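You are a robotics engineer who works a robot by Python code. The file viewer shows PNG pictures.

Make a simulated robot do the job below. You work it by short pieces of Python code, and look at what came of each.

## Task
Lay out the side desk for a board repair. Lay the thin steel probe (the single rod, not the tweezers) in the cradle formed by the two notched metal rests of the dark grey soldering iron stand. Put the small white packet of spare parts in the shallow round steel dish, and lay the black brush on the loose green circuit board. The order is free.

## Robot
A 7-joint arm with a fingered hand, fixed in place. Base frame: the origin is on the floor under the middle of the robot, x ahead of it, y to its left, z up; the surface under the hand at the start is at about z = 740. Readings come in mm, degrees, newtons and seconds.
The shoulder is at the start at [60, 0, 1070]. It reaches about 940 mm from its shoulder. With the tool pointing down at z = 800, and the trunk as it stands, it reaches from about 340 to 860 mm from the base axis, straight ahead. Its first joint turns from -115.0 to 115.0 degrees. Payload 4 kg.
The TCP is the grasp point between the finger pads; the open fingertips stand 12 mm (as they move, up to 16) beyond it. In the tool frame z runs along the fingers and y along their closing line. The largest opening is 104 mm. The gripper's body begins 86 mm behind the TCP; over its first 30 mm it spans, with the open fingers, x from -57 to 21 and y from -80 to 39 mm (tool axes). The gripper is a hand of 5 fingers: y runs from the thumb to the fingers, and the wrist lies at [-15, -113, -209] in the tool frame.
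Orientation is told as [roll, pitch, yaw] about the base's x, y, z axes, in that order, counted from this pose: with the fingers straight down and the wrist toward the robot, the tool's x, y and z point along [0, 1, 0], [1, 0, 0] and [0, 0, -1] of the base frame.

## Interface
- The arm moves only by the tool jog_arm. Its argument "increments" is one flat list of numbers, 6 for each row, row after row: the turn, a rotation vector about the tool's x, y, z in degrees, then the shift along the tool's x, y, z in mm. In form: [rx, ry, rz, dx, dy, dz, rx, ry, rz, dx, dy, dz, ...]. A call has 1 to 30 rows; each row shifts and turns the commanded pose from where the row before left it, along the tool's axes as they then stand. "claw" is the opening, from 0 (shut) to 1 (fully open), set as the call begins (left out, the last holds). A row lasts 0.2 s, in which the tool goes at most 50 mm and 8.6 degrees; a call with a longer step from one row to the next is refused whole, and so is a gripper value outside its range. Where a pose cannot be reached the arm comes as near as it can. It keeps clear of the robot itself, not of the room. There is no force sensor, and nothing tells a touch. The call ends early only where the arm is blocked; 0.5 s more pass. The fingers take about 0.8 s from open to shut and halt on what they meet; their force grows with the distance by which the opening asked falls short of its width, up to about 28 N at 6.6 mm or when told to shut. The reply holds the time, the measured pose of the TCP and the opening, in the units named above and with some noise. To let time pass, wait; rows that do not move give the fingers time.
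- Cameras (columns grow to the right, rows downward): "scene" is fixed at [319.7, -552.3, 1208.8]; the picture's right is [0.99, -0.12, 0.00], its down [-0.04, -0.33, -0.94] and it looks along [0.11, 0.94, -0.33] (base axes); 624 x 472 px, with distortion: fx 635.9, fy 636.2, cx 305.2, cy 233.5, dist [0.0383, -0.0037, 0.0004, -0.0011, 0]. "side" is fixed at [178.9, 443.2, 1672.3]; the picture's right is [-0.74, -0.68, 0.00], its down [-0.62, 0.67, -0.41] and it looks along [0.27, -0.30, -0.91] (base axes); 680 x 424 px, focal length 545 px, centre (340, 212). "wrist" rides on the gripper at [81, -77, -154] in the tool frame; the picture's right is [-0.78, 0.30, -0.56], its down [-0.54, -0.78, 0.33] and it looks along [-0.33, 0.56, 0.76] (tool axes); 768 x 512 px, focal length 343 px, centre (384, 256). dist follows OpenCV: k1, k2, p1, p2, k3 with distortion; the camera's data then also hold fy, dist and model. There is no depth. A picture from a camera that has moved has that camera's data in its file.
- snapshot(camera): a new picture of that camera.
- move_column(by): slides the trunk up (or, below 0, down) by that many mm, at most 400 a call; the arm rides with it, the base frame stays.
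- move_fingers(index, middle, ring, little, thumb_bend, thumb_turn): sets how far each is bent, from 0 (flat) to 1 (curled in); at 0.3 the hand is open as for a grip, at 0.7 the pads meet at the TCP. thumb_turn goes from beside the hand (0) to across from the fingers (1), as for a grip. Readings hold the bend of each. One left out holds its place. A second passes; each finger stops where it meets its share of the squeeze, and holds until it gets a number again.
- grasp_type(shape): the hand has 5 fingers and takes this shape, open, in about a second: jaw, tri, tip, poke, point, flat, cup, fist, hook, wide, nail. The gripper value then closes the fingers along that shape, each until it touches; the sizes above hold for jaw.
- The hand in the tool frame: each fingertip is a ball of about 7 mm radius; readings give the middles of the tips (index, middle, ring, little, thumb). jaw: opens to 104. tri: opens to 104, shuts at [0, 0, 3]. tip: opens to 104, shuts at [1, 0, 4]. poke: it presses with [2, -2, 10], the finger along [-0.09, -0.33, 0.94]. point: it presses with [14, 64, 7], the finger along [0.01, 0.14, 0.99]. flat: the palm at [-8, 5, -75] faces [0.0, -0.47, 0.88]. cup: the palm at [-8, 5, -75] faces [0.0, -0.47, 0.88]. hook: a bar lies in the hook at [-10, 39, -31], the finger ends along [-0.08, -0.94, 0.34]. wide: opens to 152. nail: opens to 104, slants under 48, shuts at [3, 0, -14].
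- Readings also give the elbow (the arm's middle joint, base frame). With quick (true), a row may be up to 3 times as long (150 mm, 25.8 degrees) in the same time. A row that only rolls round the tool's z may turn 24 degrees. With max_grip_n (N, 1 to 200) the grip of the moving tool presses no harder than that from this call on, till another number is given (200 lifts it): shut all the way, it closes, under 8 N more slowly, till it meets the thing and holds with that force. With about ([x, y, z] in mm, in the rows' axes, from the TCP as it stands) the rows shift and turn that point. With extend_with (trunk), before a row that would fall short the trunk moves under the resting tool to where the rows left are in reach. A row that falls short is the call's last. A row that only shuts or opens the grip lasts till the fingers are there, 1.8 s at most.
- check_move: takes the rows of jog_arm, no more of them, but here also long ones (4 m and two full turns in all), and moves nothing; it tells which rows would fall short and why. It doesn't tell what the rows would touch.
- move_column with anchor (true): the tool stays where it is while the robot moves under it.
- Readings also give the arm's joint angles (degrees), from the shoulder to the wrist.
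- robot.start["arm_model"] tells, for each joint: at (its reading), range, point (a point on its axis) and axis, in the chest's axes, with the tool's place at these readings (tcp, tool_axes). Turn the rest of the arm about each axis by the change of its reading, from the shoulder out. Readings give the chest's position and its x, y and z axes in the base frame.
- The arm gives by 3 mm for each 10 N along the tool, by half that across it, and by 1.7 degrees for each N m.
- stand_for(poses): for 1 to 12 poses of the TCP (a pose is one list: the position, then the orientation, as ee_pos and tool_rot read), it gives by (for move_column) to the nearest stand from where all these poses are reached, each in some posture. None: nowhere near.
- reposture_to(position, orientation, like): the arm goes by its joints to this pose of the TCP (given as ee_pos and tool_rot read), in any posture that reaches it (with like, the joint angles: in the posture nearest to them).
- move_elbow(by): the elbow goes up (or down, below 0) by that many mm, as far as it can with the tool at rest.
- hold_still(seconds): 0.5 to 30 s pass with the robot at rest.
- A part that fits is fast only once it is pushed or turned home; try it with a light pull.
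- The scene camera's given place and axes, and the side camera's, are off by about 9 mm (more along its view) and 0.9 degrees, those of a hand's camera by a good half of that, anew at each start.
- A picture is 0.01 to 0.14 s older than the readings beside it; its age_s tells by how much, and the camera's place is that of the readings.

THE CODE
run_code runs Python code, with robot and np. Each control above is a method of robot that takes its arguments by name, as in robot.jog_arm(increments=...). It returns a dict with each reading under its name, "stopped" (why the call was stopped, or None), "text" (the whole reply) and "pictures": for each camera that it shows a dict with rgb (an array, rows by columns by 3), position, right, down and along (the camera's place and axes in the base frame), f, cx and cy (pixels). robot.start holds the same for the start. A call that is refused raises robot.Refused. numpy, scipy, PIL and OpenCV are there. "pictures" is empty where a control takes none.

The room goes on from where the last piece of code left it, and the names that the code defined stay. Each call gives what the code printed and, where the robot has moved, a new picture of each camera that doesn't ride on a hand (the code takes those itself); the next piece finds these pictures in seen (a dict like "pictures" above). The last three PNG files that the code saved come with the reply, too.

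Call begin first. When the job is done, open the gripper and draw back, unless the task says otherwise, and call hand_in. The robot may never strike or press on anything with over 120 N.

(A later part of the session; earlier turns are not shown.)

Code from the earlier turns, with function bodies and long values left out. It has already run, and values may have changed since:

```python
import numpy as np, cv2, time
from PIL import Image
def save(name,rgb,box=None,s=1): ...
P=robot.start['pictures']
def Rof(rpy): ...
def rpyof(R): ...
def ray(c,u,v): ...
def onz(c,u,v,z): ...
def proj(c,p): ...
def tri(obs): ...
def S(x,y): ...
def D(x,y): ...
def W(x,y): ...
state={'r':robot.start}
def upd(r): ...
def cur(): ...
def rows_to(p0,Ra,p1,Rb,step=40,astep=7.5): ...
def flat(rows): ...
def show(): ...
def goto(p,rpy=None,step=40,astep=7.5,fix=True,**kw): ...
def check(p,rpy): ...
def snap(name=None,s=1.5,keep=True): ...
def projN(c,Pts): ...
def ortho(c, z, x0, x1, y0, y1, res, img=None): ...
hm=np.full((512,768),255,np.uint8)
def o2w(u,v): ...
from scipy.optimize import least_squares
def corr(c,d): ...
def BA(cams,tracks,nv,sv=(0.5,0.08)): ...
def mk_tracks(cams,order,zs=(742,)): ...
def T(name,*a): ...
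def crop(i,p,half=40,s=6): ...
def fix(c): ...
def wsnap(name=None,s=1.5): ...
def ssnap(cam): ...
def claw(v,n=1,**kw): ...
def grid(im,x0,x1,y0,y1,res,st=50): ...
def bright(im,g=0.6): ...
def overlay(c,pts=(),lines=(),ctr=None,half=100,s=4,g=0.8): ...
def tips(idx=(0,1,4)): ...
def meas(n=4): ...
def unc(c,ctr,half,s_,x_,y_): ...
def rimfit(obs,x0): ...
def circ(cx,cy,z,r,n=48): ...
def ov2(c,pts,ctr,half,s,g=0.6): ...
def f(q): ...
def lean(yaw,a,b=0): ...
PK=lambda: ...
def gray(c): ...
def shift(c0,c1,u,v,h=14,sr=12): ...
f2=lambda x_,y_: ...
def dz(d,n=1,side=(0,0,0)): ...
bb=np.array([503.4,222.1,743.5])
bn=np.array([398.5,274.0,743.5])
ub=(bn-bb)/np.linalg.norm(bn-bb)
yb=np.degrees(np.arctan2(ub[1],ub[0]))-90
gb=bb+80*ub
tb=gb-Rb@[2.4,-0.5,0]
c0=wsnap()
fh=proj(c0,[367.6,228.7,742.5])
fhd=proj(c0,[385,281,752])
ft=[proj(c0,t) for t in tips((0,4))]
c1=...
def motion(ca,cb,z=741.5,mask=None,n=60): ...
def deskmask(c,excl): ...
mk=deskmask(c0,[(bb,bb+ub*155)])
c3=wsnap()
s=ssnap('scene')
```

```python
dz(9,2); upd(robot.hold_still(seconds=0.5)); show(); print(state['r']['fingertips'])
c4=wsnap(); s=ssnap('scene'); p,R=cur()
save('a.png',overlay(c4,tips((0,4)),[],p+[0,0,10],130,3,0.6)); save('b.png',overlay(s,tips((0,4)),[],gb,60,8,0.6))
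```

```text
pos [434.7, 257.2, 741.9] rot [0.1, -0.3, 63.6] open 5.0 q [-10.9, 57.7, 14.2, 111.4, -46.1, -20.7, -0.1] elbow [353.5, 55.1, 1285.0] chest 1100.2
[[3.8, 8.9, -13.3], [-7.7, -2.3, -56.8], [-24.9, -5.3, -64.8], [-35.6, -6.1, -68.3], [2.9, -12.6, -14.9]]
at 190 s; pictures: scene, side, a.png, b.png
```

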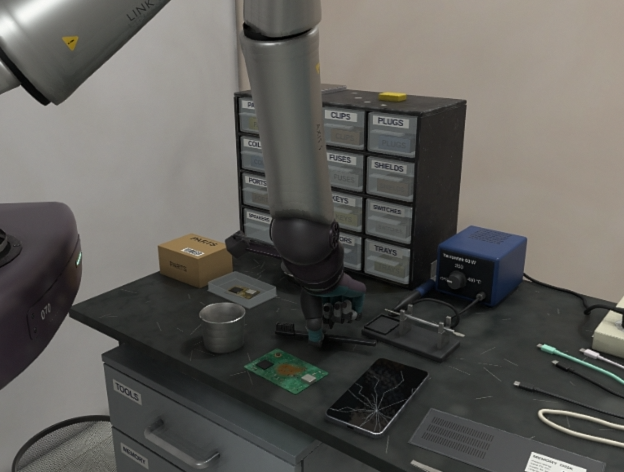

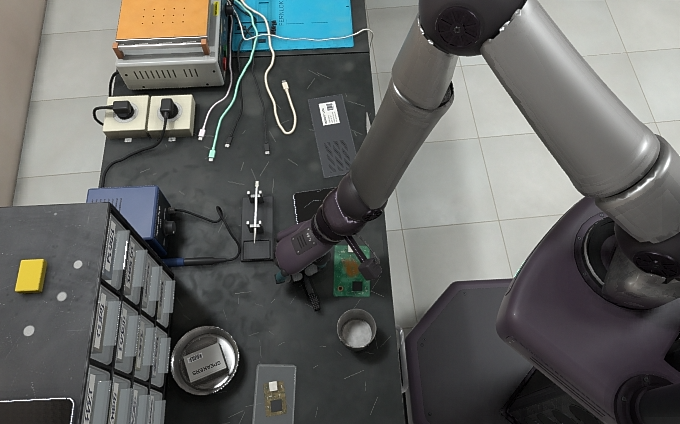

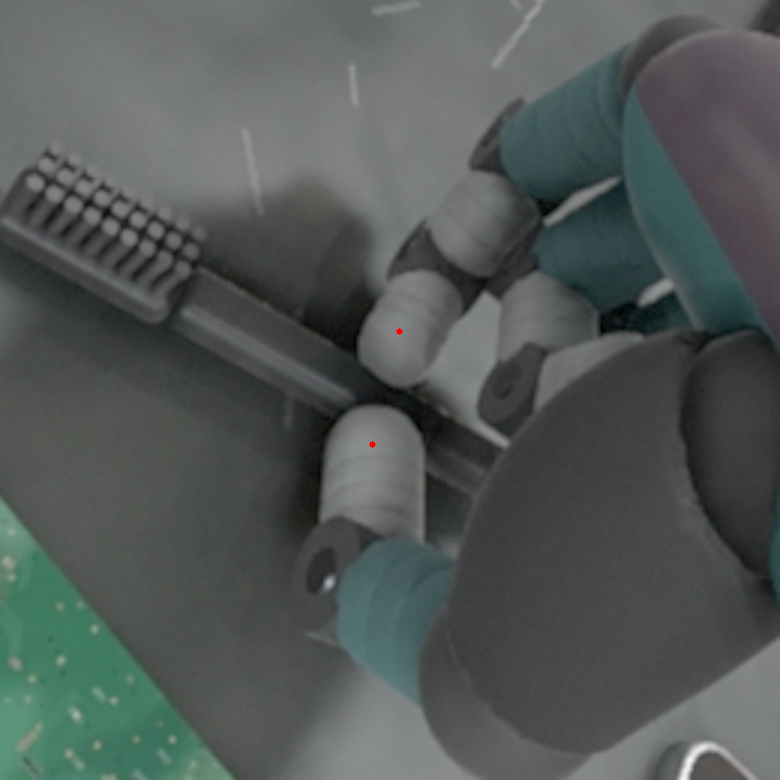

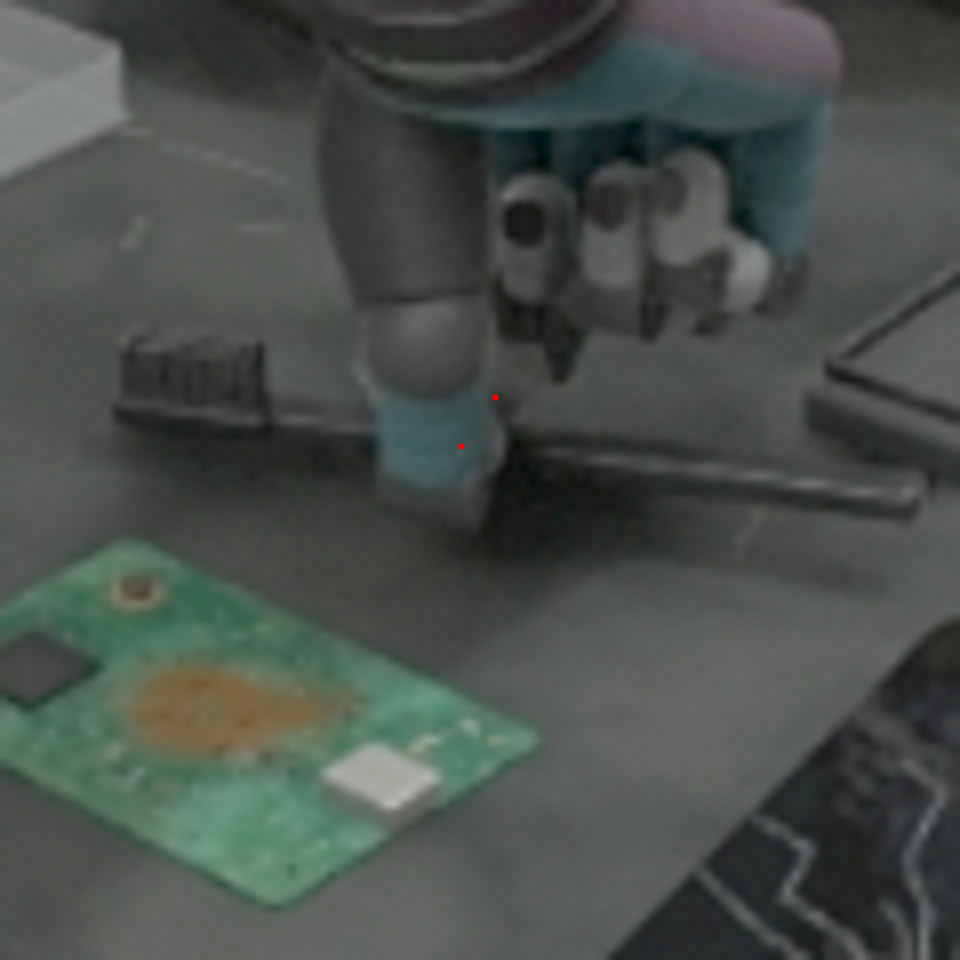

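```python
dz(16,3); c5=wsnap(); u0,v0=proj(c4,cur()[0]); 
hp=proj(c4,c4['ee'][0]+c4['ee'][1]@[55,-4,-21]); print('head shift in grip',shift(c4,c5,*hp,h=22))
bc=np.array([374.5,190.5,0]); Rt=Rof([0,0,8]); tt=bc-Rt@[3,-2.3,0]; tt[2]=758; print(tt)
check(tt,[0,0,8])
goto(tt,[0,0,8],step=6,astep=2.5); upd(robot.hold_still(seconds=0.5))
c6=wsnap(); print('head shift in grip',shift(c4,c6,*hp,h=22), state['r']['fingertips'])
s=ssnap('scene'); d=ssnap('side'); p,R=cur()
ends=[p+R@[73,-2.3,-11],p+R@[-77,-2.3,-11]]
save('a.png',overlay(c6,ends,[],p,150,3,0.7)); save('b.png',np.hstack([overlay(s,ends,[],p,60,6,0.7),overlay(d,ends,[],p,60,6,0.7)]))
```

```text
head shift in grip [-6.69 -2.04  0.95]
[377.2  187.85 758.  ]
[377.2  187.85 758.  ] [0, 0, 8] every row is in reach
fingertips at the last pose, as now bent (base frame): [[385.0, 194.0, 773.0], [376.0, 180.0, 816.0], [376.0, 163.0, 823.0], [376.0, 152.0, 828.0], [365.0, 189.0, 774.0]]
pos [378.1, 188.2, 760.0] rot [-0.1, 0.1, 8.1] open 5.8 q [-40.0, 51.0, -2.7, 131.2, 26.5, -37.9, 4.7] elbow [265.7, 175.2, 1320.7] chest 1100.2
head shift in grip [-6.27 -3.68  0.81] [[4.0, 8.1, -14.0], [-7.7, -2.3, -56.8], [-25.1, -5.5, -63.8], [-35.6, -6.1, -68.3], [2.5, -12.4, -15.6]]
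at 197 s; pictures: scene, side, a.png, b.png
```

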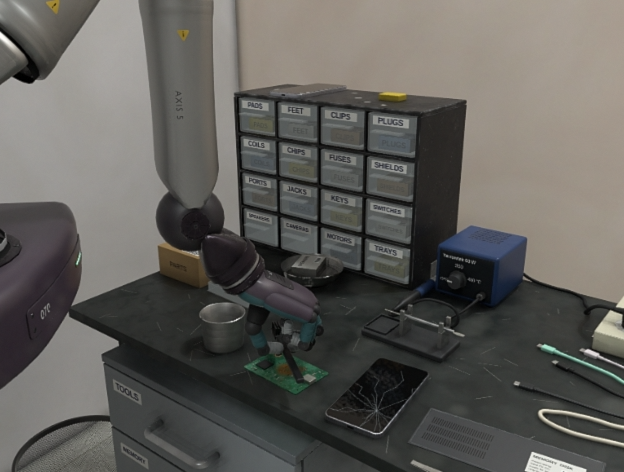

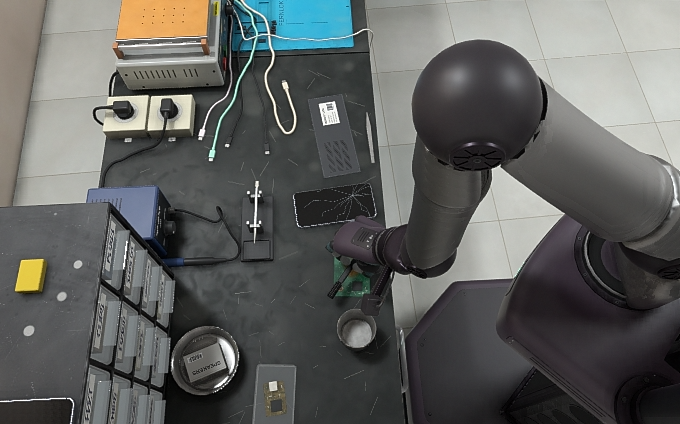

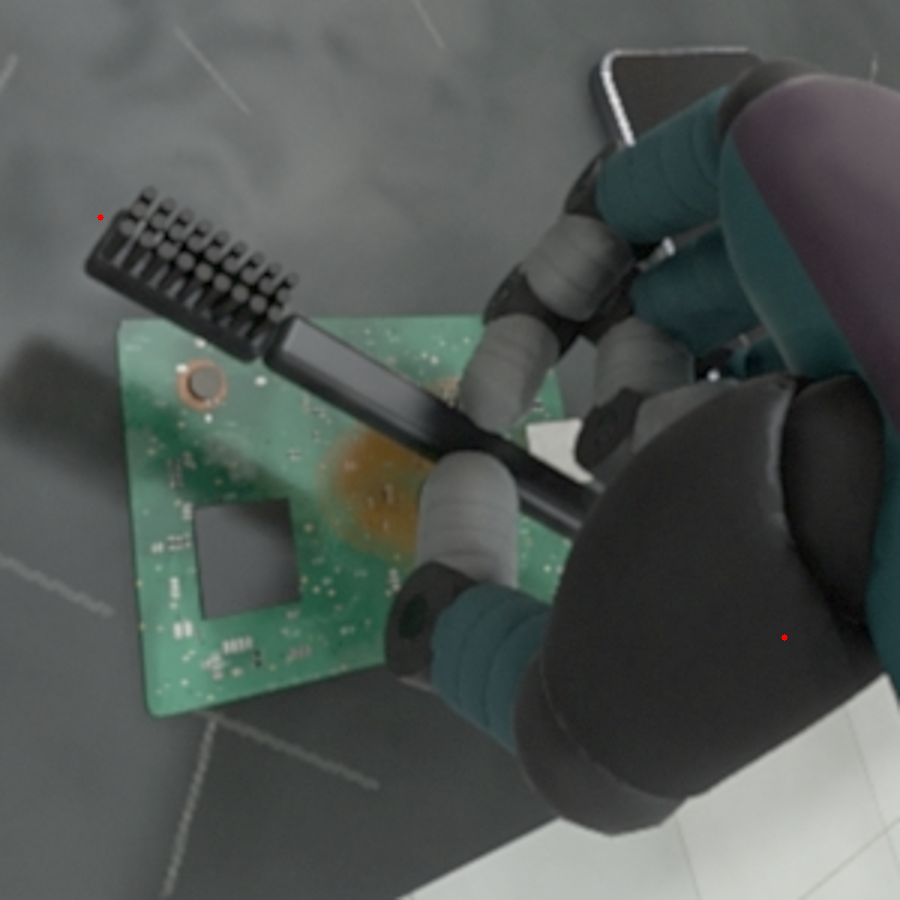

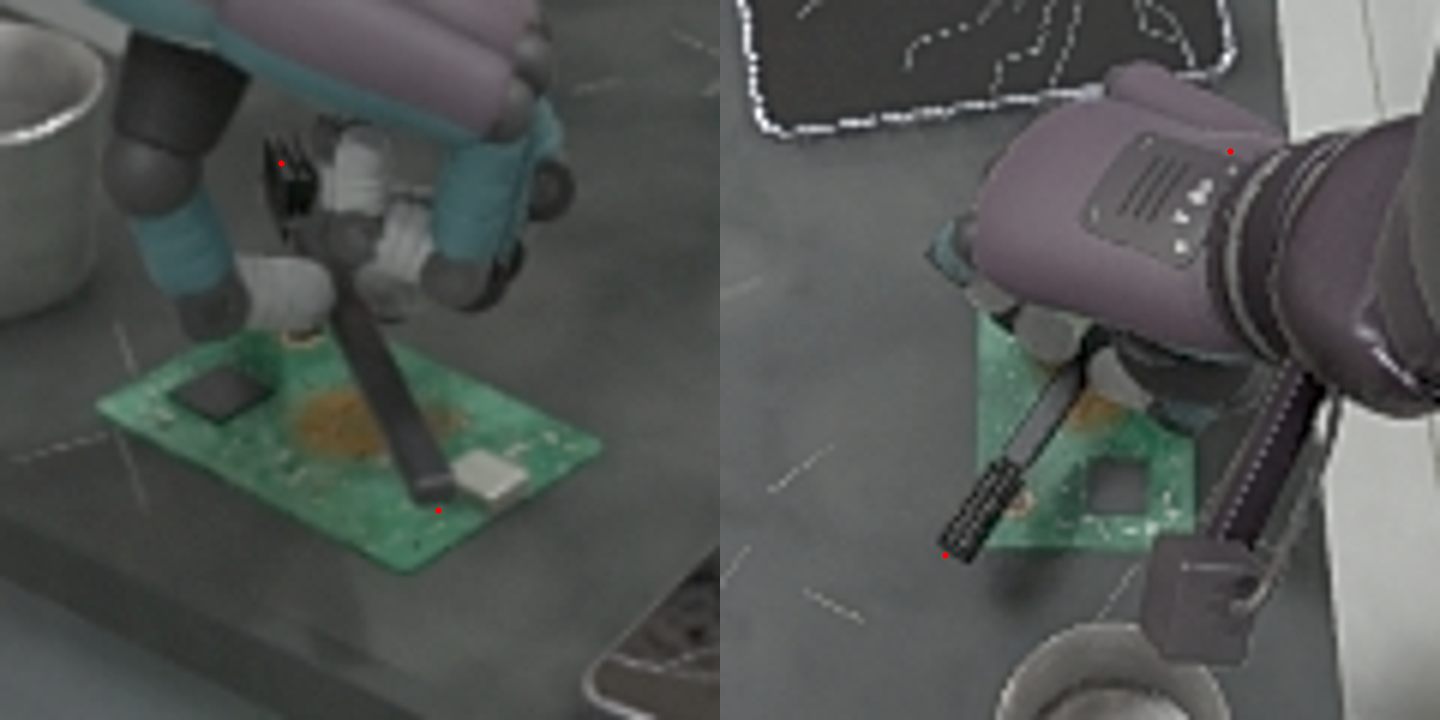

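```python
goto([tt[0],tt[1],740],[0,0,8],step=3); upd(robot.hold_still(seconds=0.5))
c0=wsnap(); p,R=cur(); ft=[proj(c0,t) for t in tips((0,4))]; hp=proj(c0,p+R@[55,-4,-19])
mk=deskmask(c0,[(p+R@[-80,-2,-11],p+R@[80,-2,-11])])
for k in range(3):
    dz(-1.4); c1=wsnap(); r=state['r']
    print(r['ee_pos'],motion(c0,c1,742,mask=mk),'head',shift(c0,c1,*hp,h=22).round(2),'idx',shift(c0,c1,*ft[0]).round(2),'th',shift(c0,c1,*ft[1]).round(2))
s=ssnap('scene'); d=ssnap('side'); p,R=cur()
save('a.png',overlay(c1,[],[],p,150,3,0.7)); save('b.png',np.hstack([overlay(s,[],[],p,50,7,0.7),overlay(d,[],[],p,50,7,0.7)]))
```

```text
pos [377.4, 189.5, 739.5] rot [-0.1, 0.2, 8.0] open 5.8 q [-39.5, 55.4, -2.0, 129.4, 25.7, -40.4, 5.9] elbow [283.9, 180.8, 1294.7] chest 1100.2
[375.9, 189.3, 738.6] (array([-0.4 , -0.24, -1.24]), array([-0.02,  0.01, -0.04]), 31) head [-3.98 -4.96  0.96] idx [ 0.06 -0.08  1.  ] th [0.07 0.07 1.  ]
[376.0, 189.1, 738.1] (array([-0.52, -0.02, -2.46]), array([-0.  ,  0.06, -0.01]), 31) head [-2.31 -6.16  0.93] idx [ 0.23 -0.14  0.99] th [0.13 0.06 1.  ]
[376.0, 188.2, 736.4] (array([-0.48,  0.59, -2.96]), array([-0.04,  0.12, -0.04]), 31) head [ 4.04 -2.92  0.93] idx [ 0.72 -0.76  0.99] th [0.24 0.04 0.99]
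at 201 s; pictures: scene, side, a.png, b.png
```

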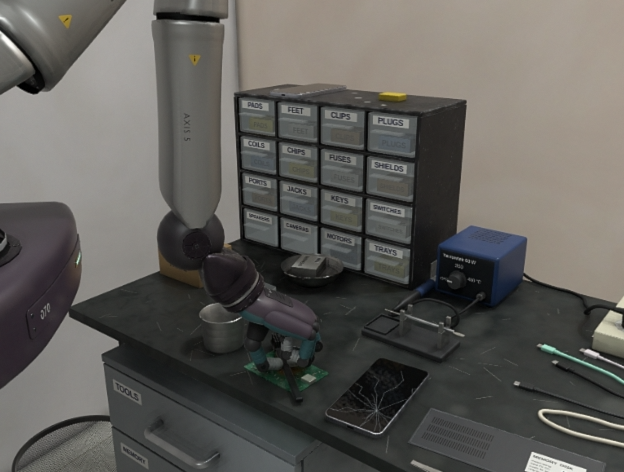

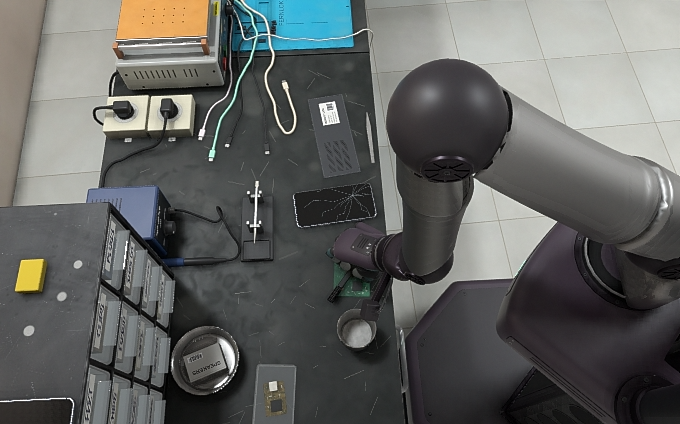

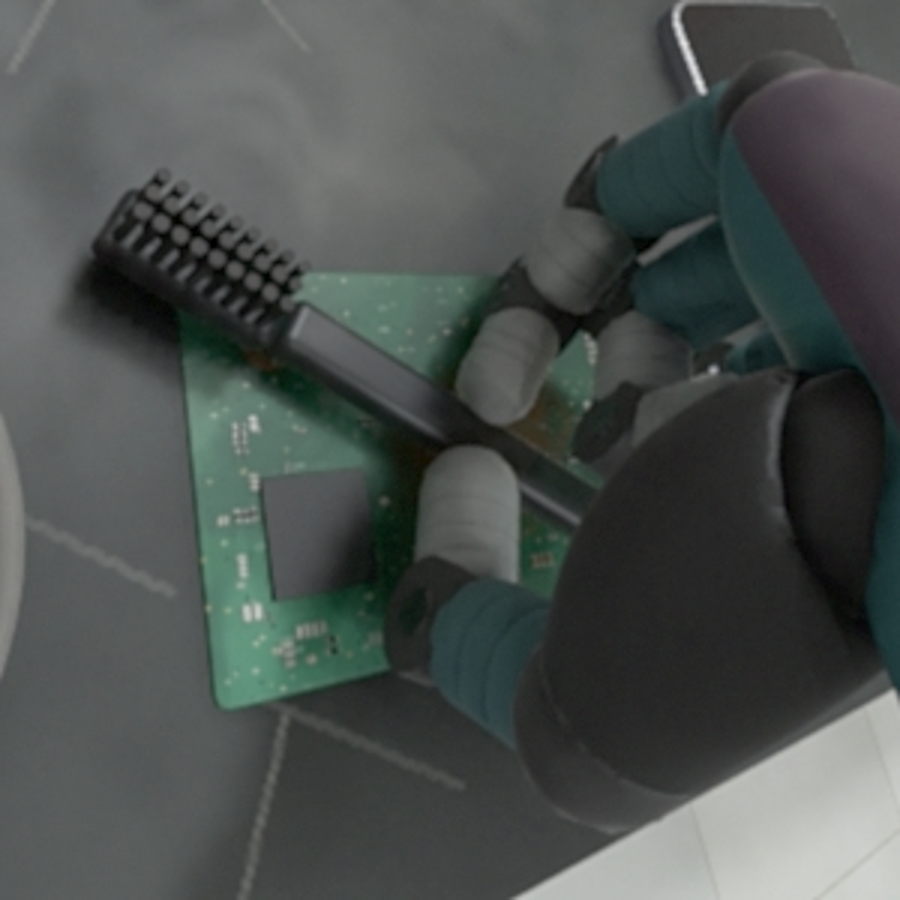

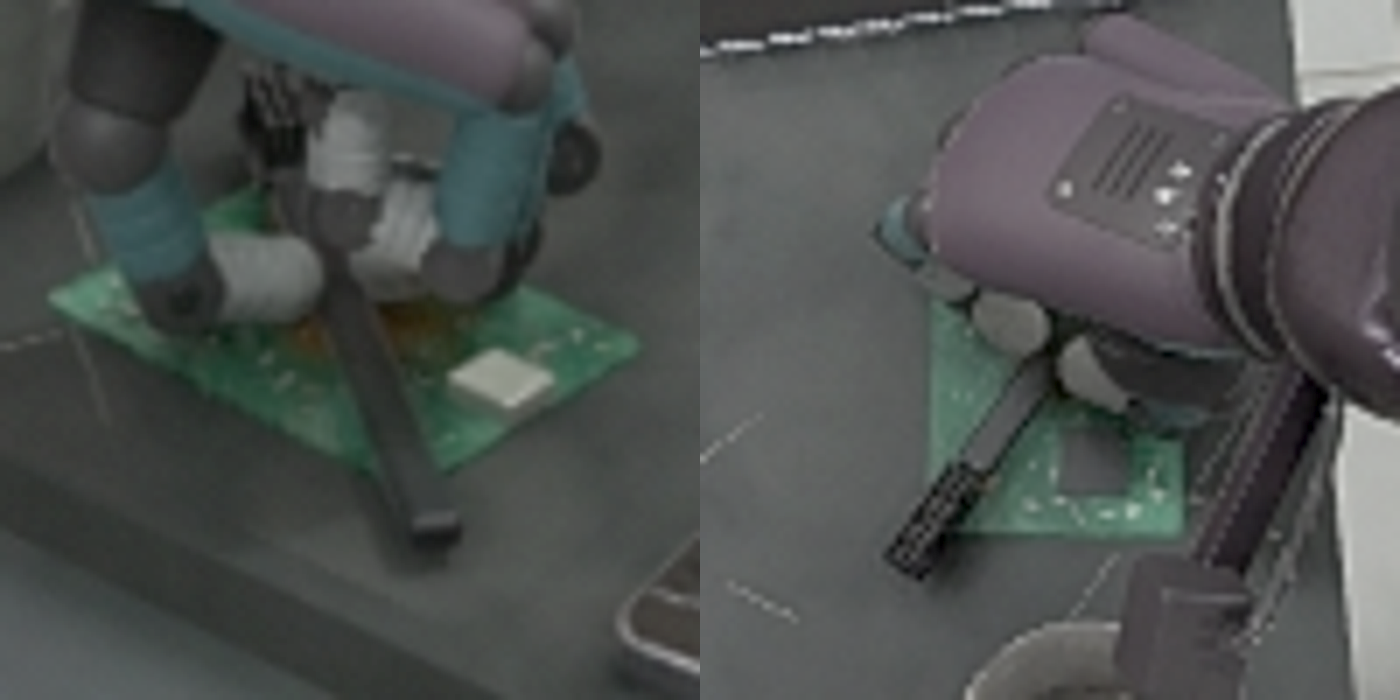

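```python
dz(0.9)
for v in (0.09,0.14,0.2): claw(v,n=2)
show(); c2=wsnap(); s=ssnap('scene'); d=ssnap('side'); p,R=cur()
save('a.png',overlay(c2,[],[],p,150,3,0.7)); save('b.png',np.hstack([overlay(s,[],[],p,50,7,0.7),overlay(d,[],[],p,50,7,0.7)]))
```

```text
claw 0.09 open 9.1 tips [[3.9, 9.3, -15.3], [-7.7, -2.3, -56.8], [-25.1, -5.5, -63.8], [-35.6, -6.1, -68.3], [3.4, -14.6, -14.7]] bend [0.75, 1.0, 1.0, 1.0, 0.5, 1.0]
claw 0.14 open 13.9 tips [[2.9, 12.6, -15.2], [-7.7, -2.3, -56.8], [-25.1, -5.5, -63.8], [-35.6, -6.1, -68.3], [3.0, -15.2, -16.0]] bend [0.74, 1.0, 1.0, 1.0, 0.5, 1.0]
claw 0.2 open 23.0 tips [[2.0, 19.5, -13.2], [-7.9, -3.6, -48.6], [-24.9, -6.6, -55.5], [-36.1, -9.9, -62.6], [1.9, -18.0, -15.3]] bend [0.72, 0.93, 0.95, 0.97, 0.5, 1.0]
pos [375.7, 188.0, 736.4] rot [-0.1, 0.1, 8.0] open 23.0 q [-39.5, 56.2, -1.9, 129.1, 25.6, -41.0, 6.1] elbow [283.8, 184.8, 1292.8] chest 1100.2
at 204 s; pictures: scene, side, a.png, b.png
```

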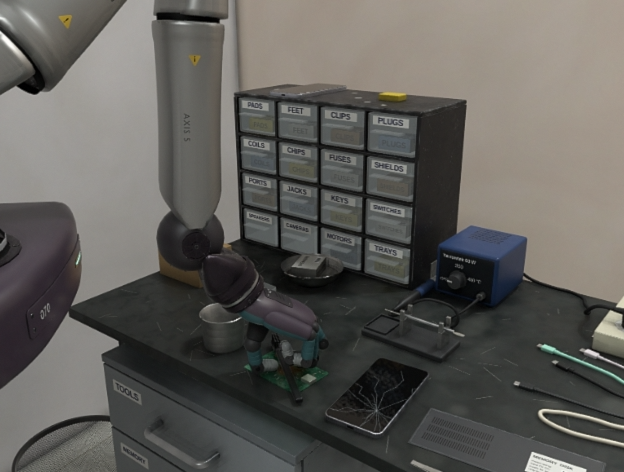

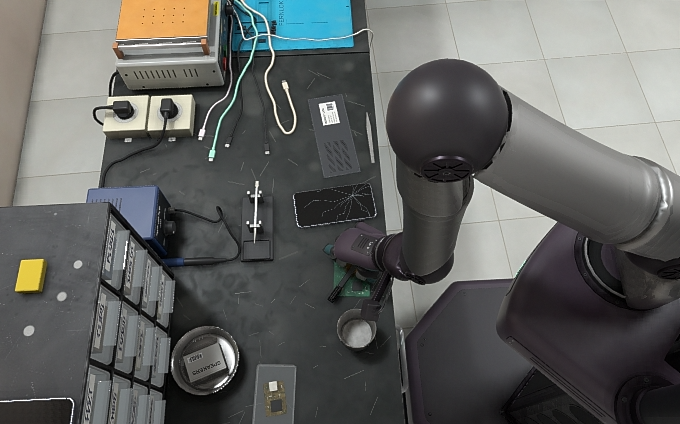

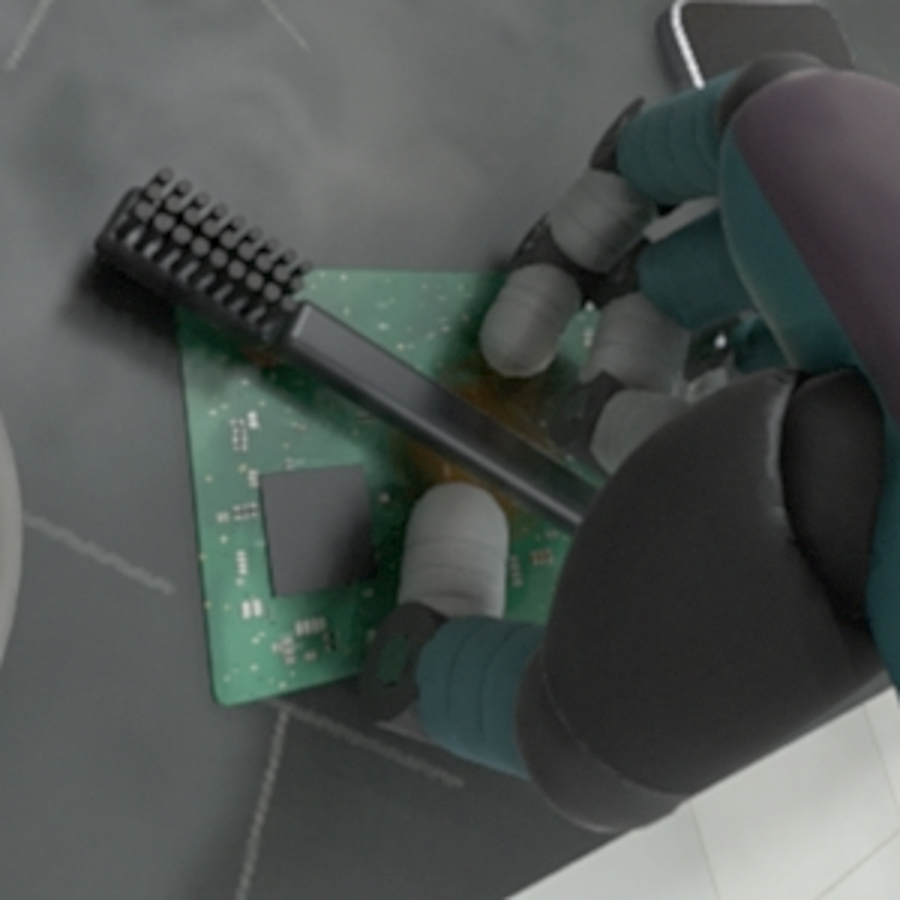

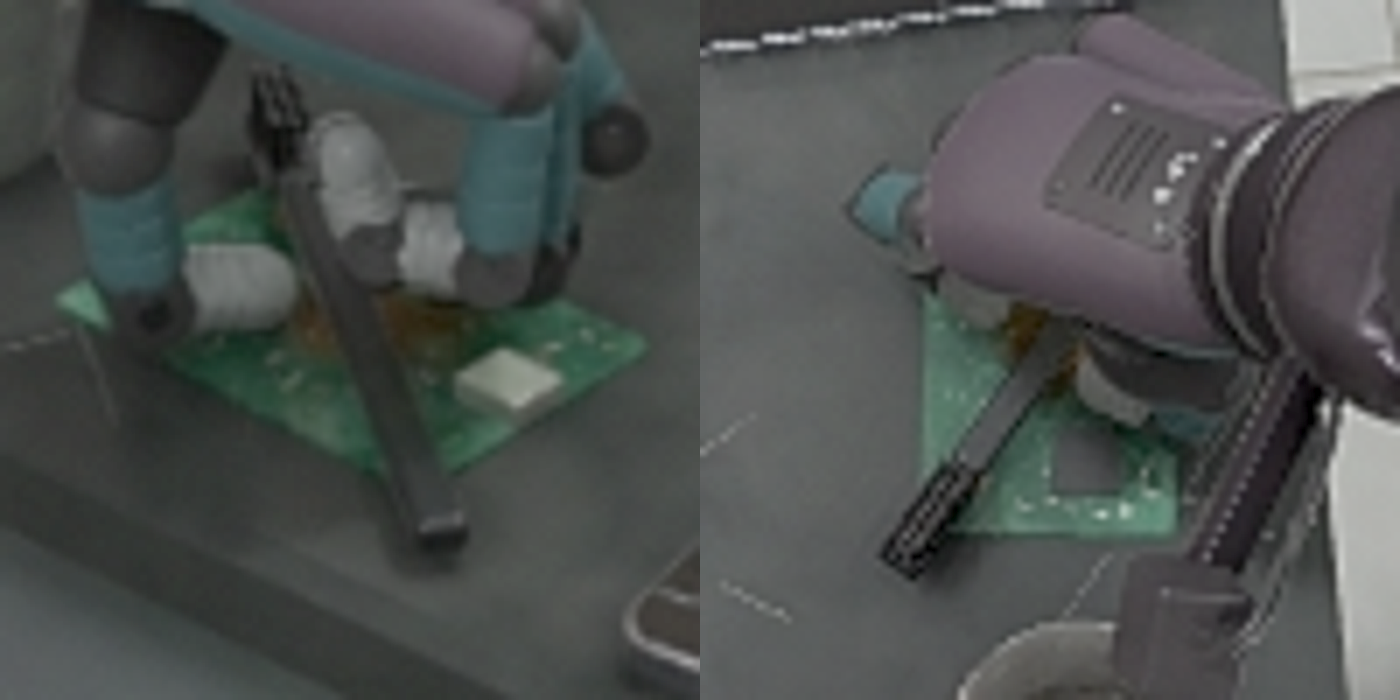

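```python
dz(20,4); dz(90,4); upd(robot.hold_still(seconds=0.5)); e1=wsnap('a.png')
goto([470,130,1040],[0,0,0],step=30)
upd(robot.grasp_type(shape='jaw')); claw(1.0,max_grip_n=200); upd(robot.hold_still(seconds=3))
s=ssnap('scene'); d=ssnap('side')
save('b.png',np.vstack([np.asarray(Image.fromarray(q['rgb']).crop((150,220,624,472)).resize((1185,630),Image.BICUBIC)) for q in (P['scene'],s)]))
save('c.png',np.hstack([np.asarray(Image.fromarray(q['rgb']).crop((150,90,410,424)).resize((650,835),Image.BICUBIC)) for q in (P['side'],d)]))
```

```text
pos [471.3, 130.3, 1041.2] rot [0.2, 0.2, 0.0] open 20.7 q [-93.7, 27.8, -87.7, 119.4, 44.0, 27.3, -18.2] elbow [48.8, 162.9, 1411.1] chest 1098.7
claw 1.0 open 97.9 tips [[6.1, 55.8, 3.7], [-11.3, 59.3, 4.6], [-26.6, 59.7, 0.5], [-42.7, 57.8, -19.3], [0.1, -59.9, 0.9]] bend [0.32, 0.3, 0.3, 0.31, 0.34, 0.97]
at 215 s; pictures: scene, side, a.png, b.png, c.png
```

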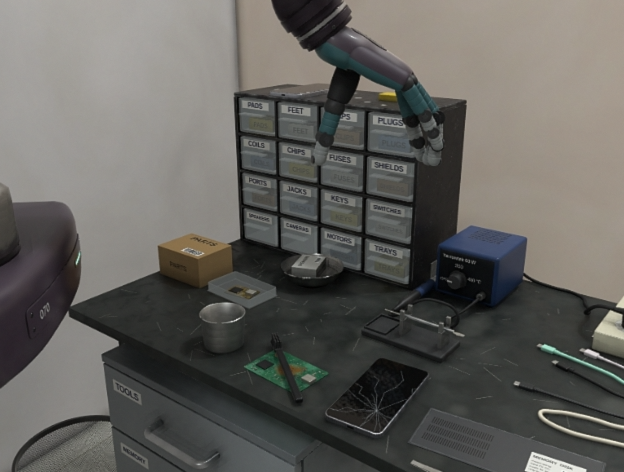

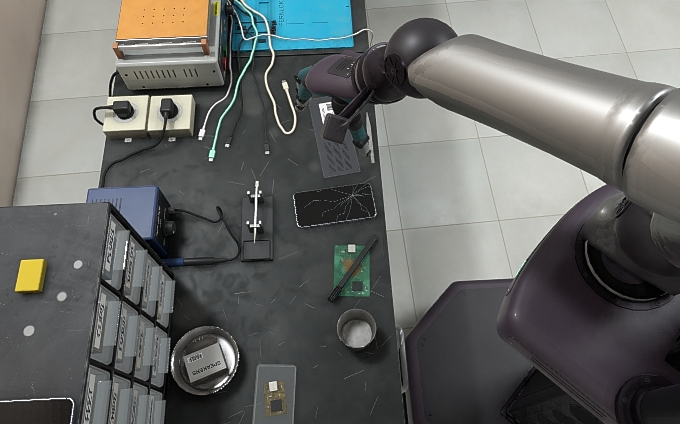

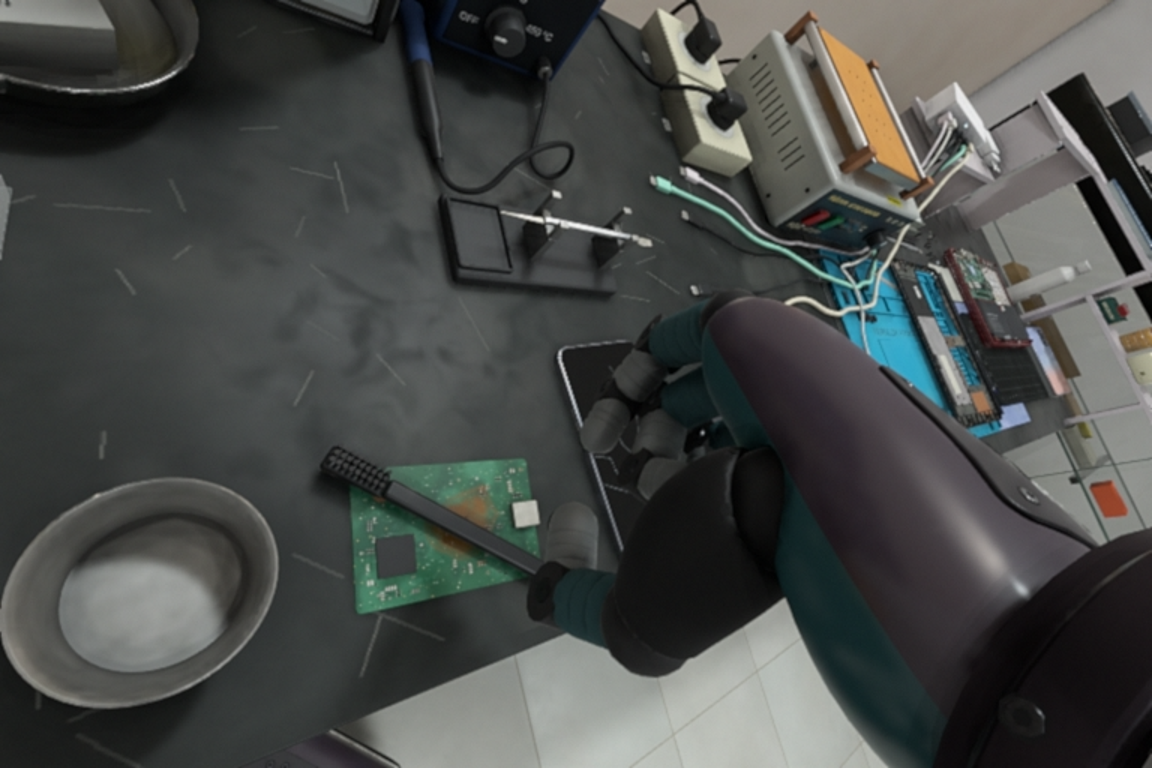

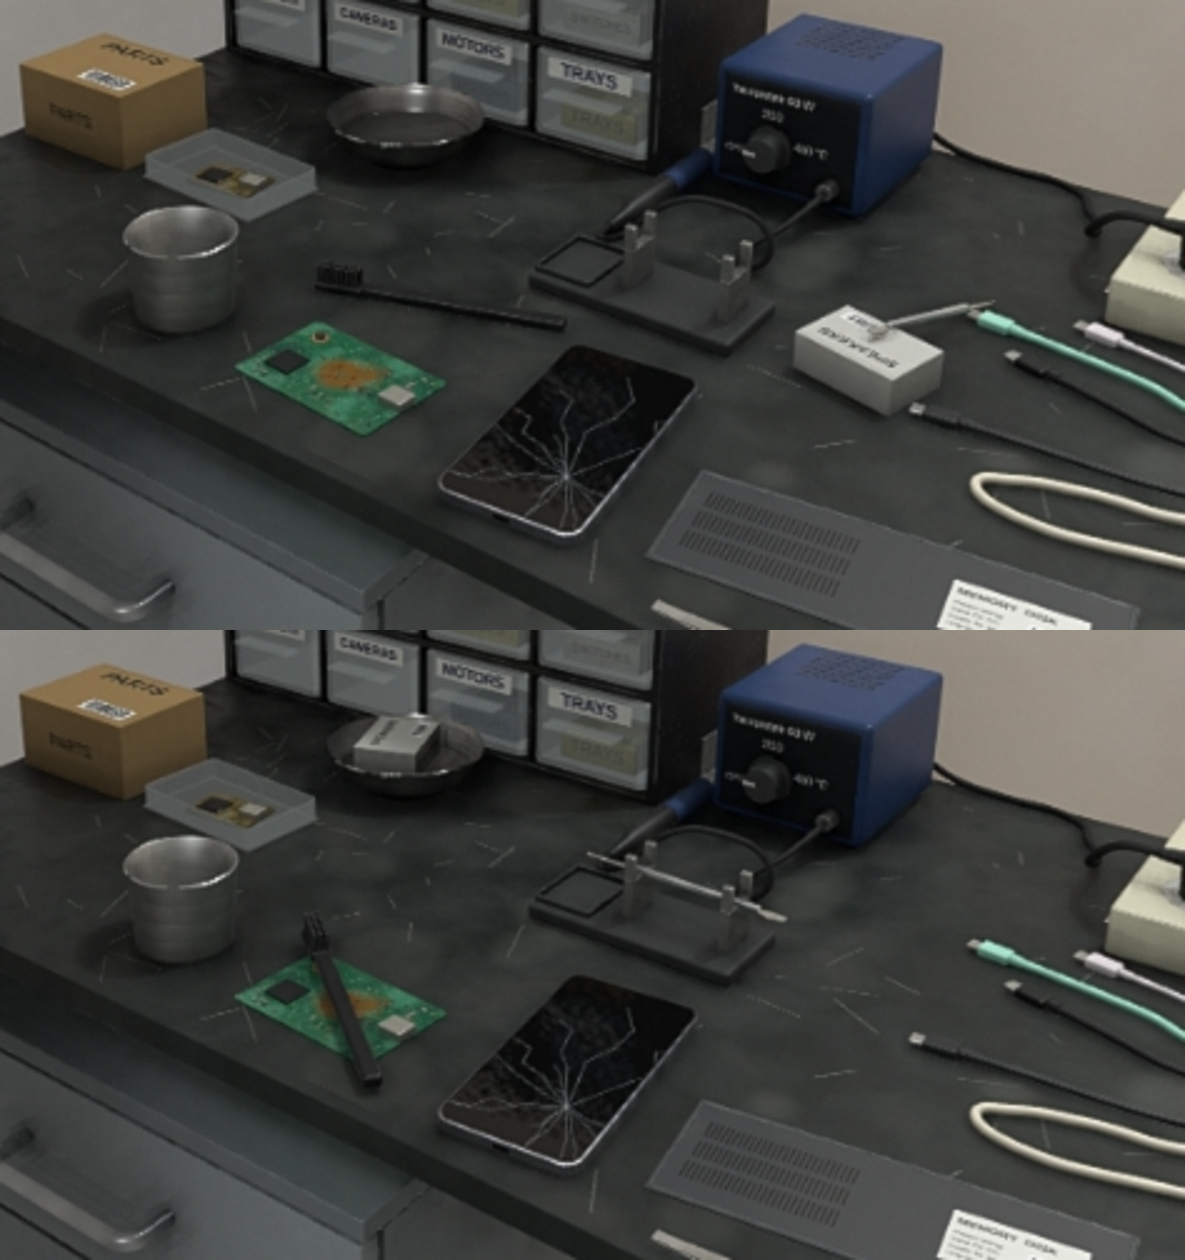

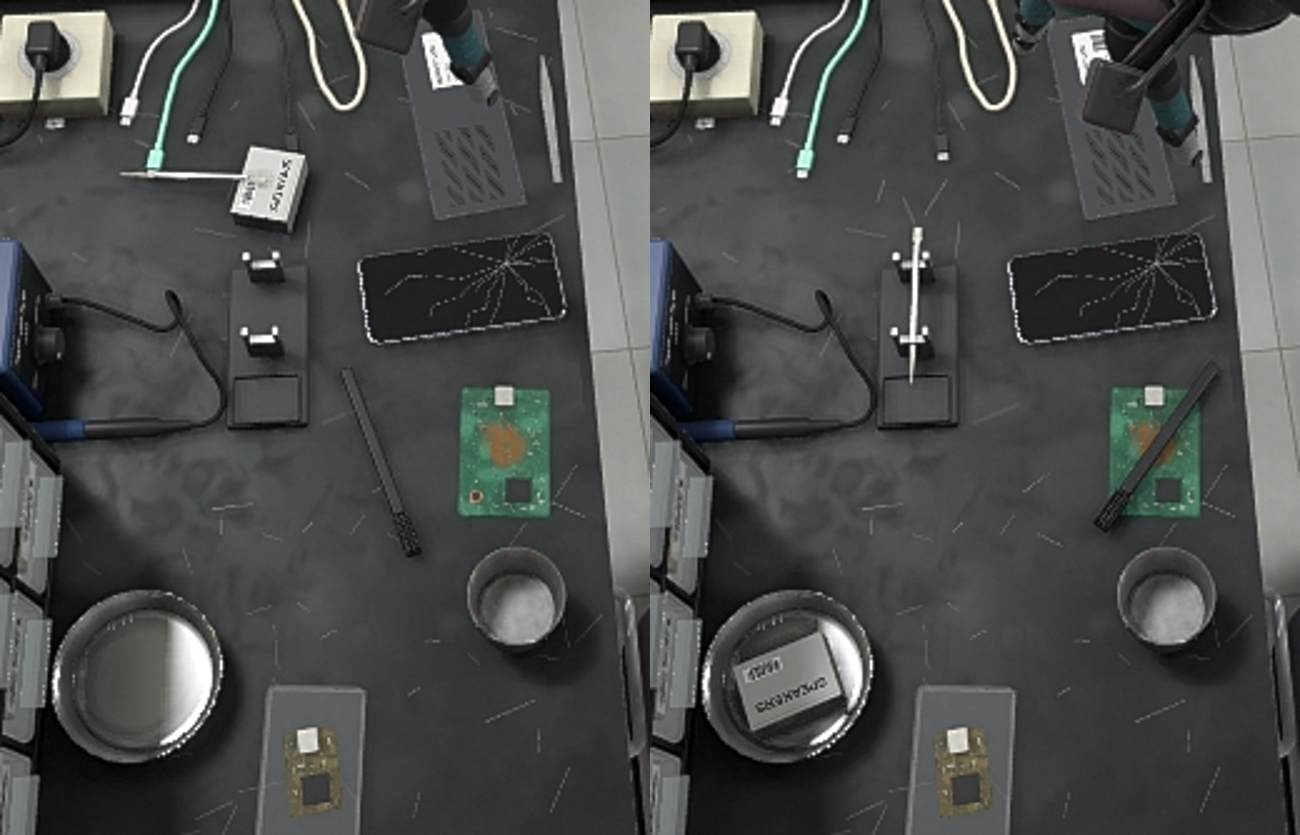

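Request:
hand_in()

```text
Handed in.
```

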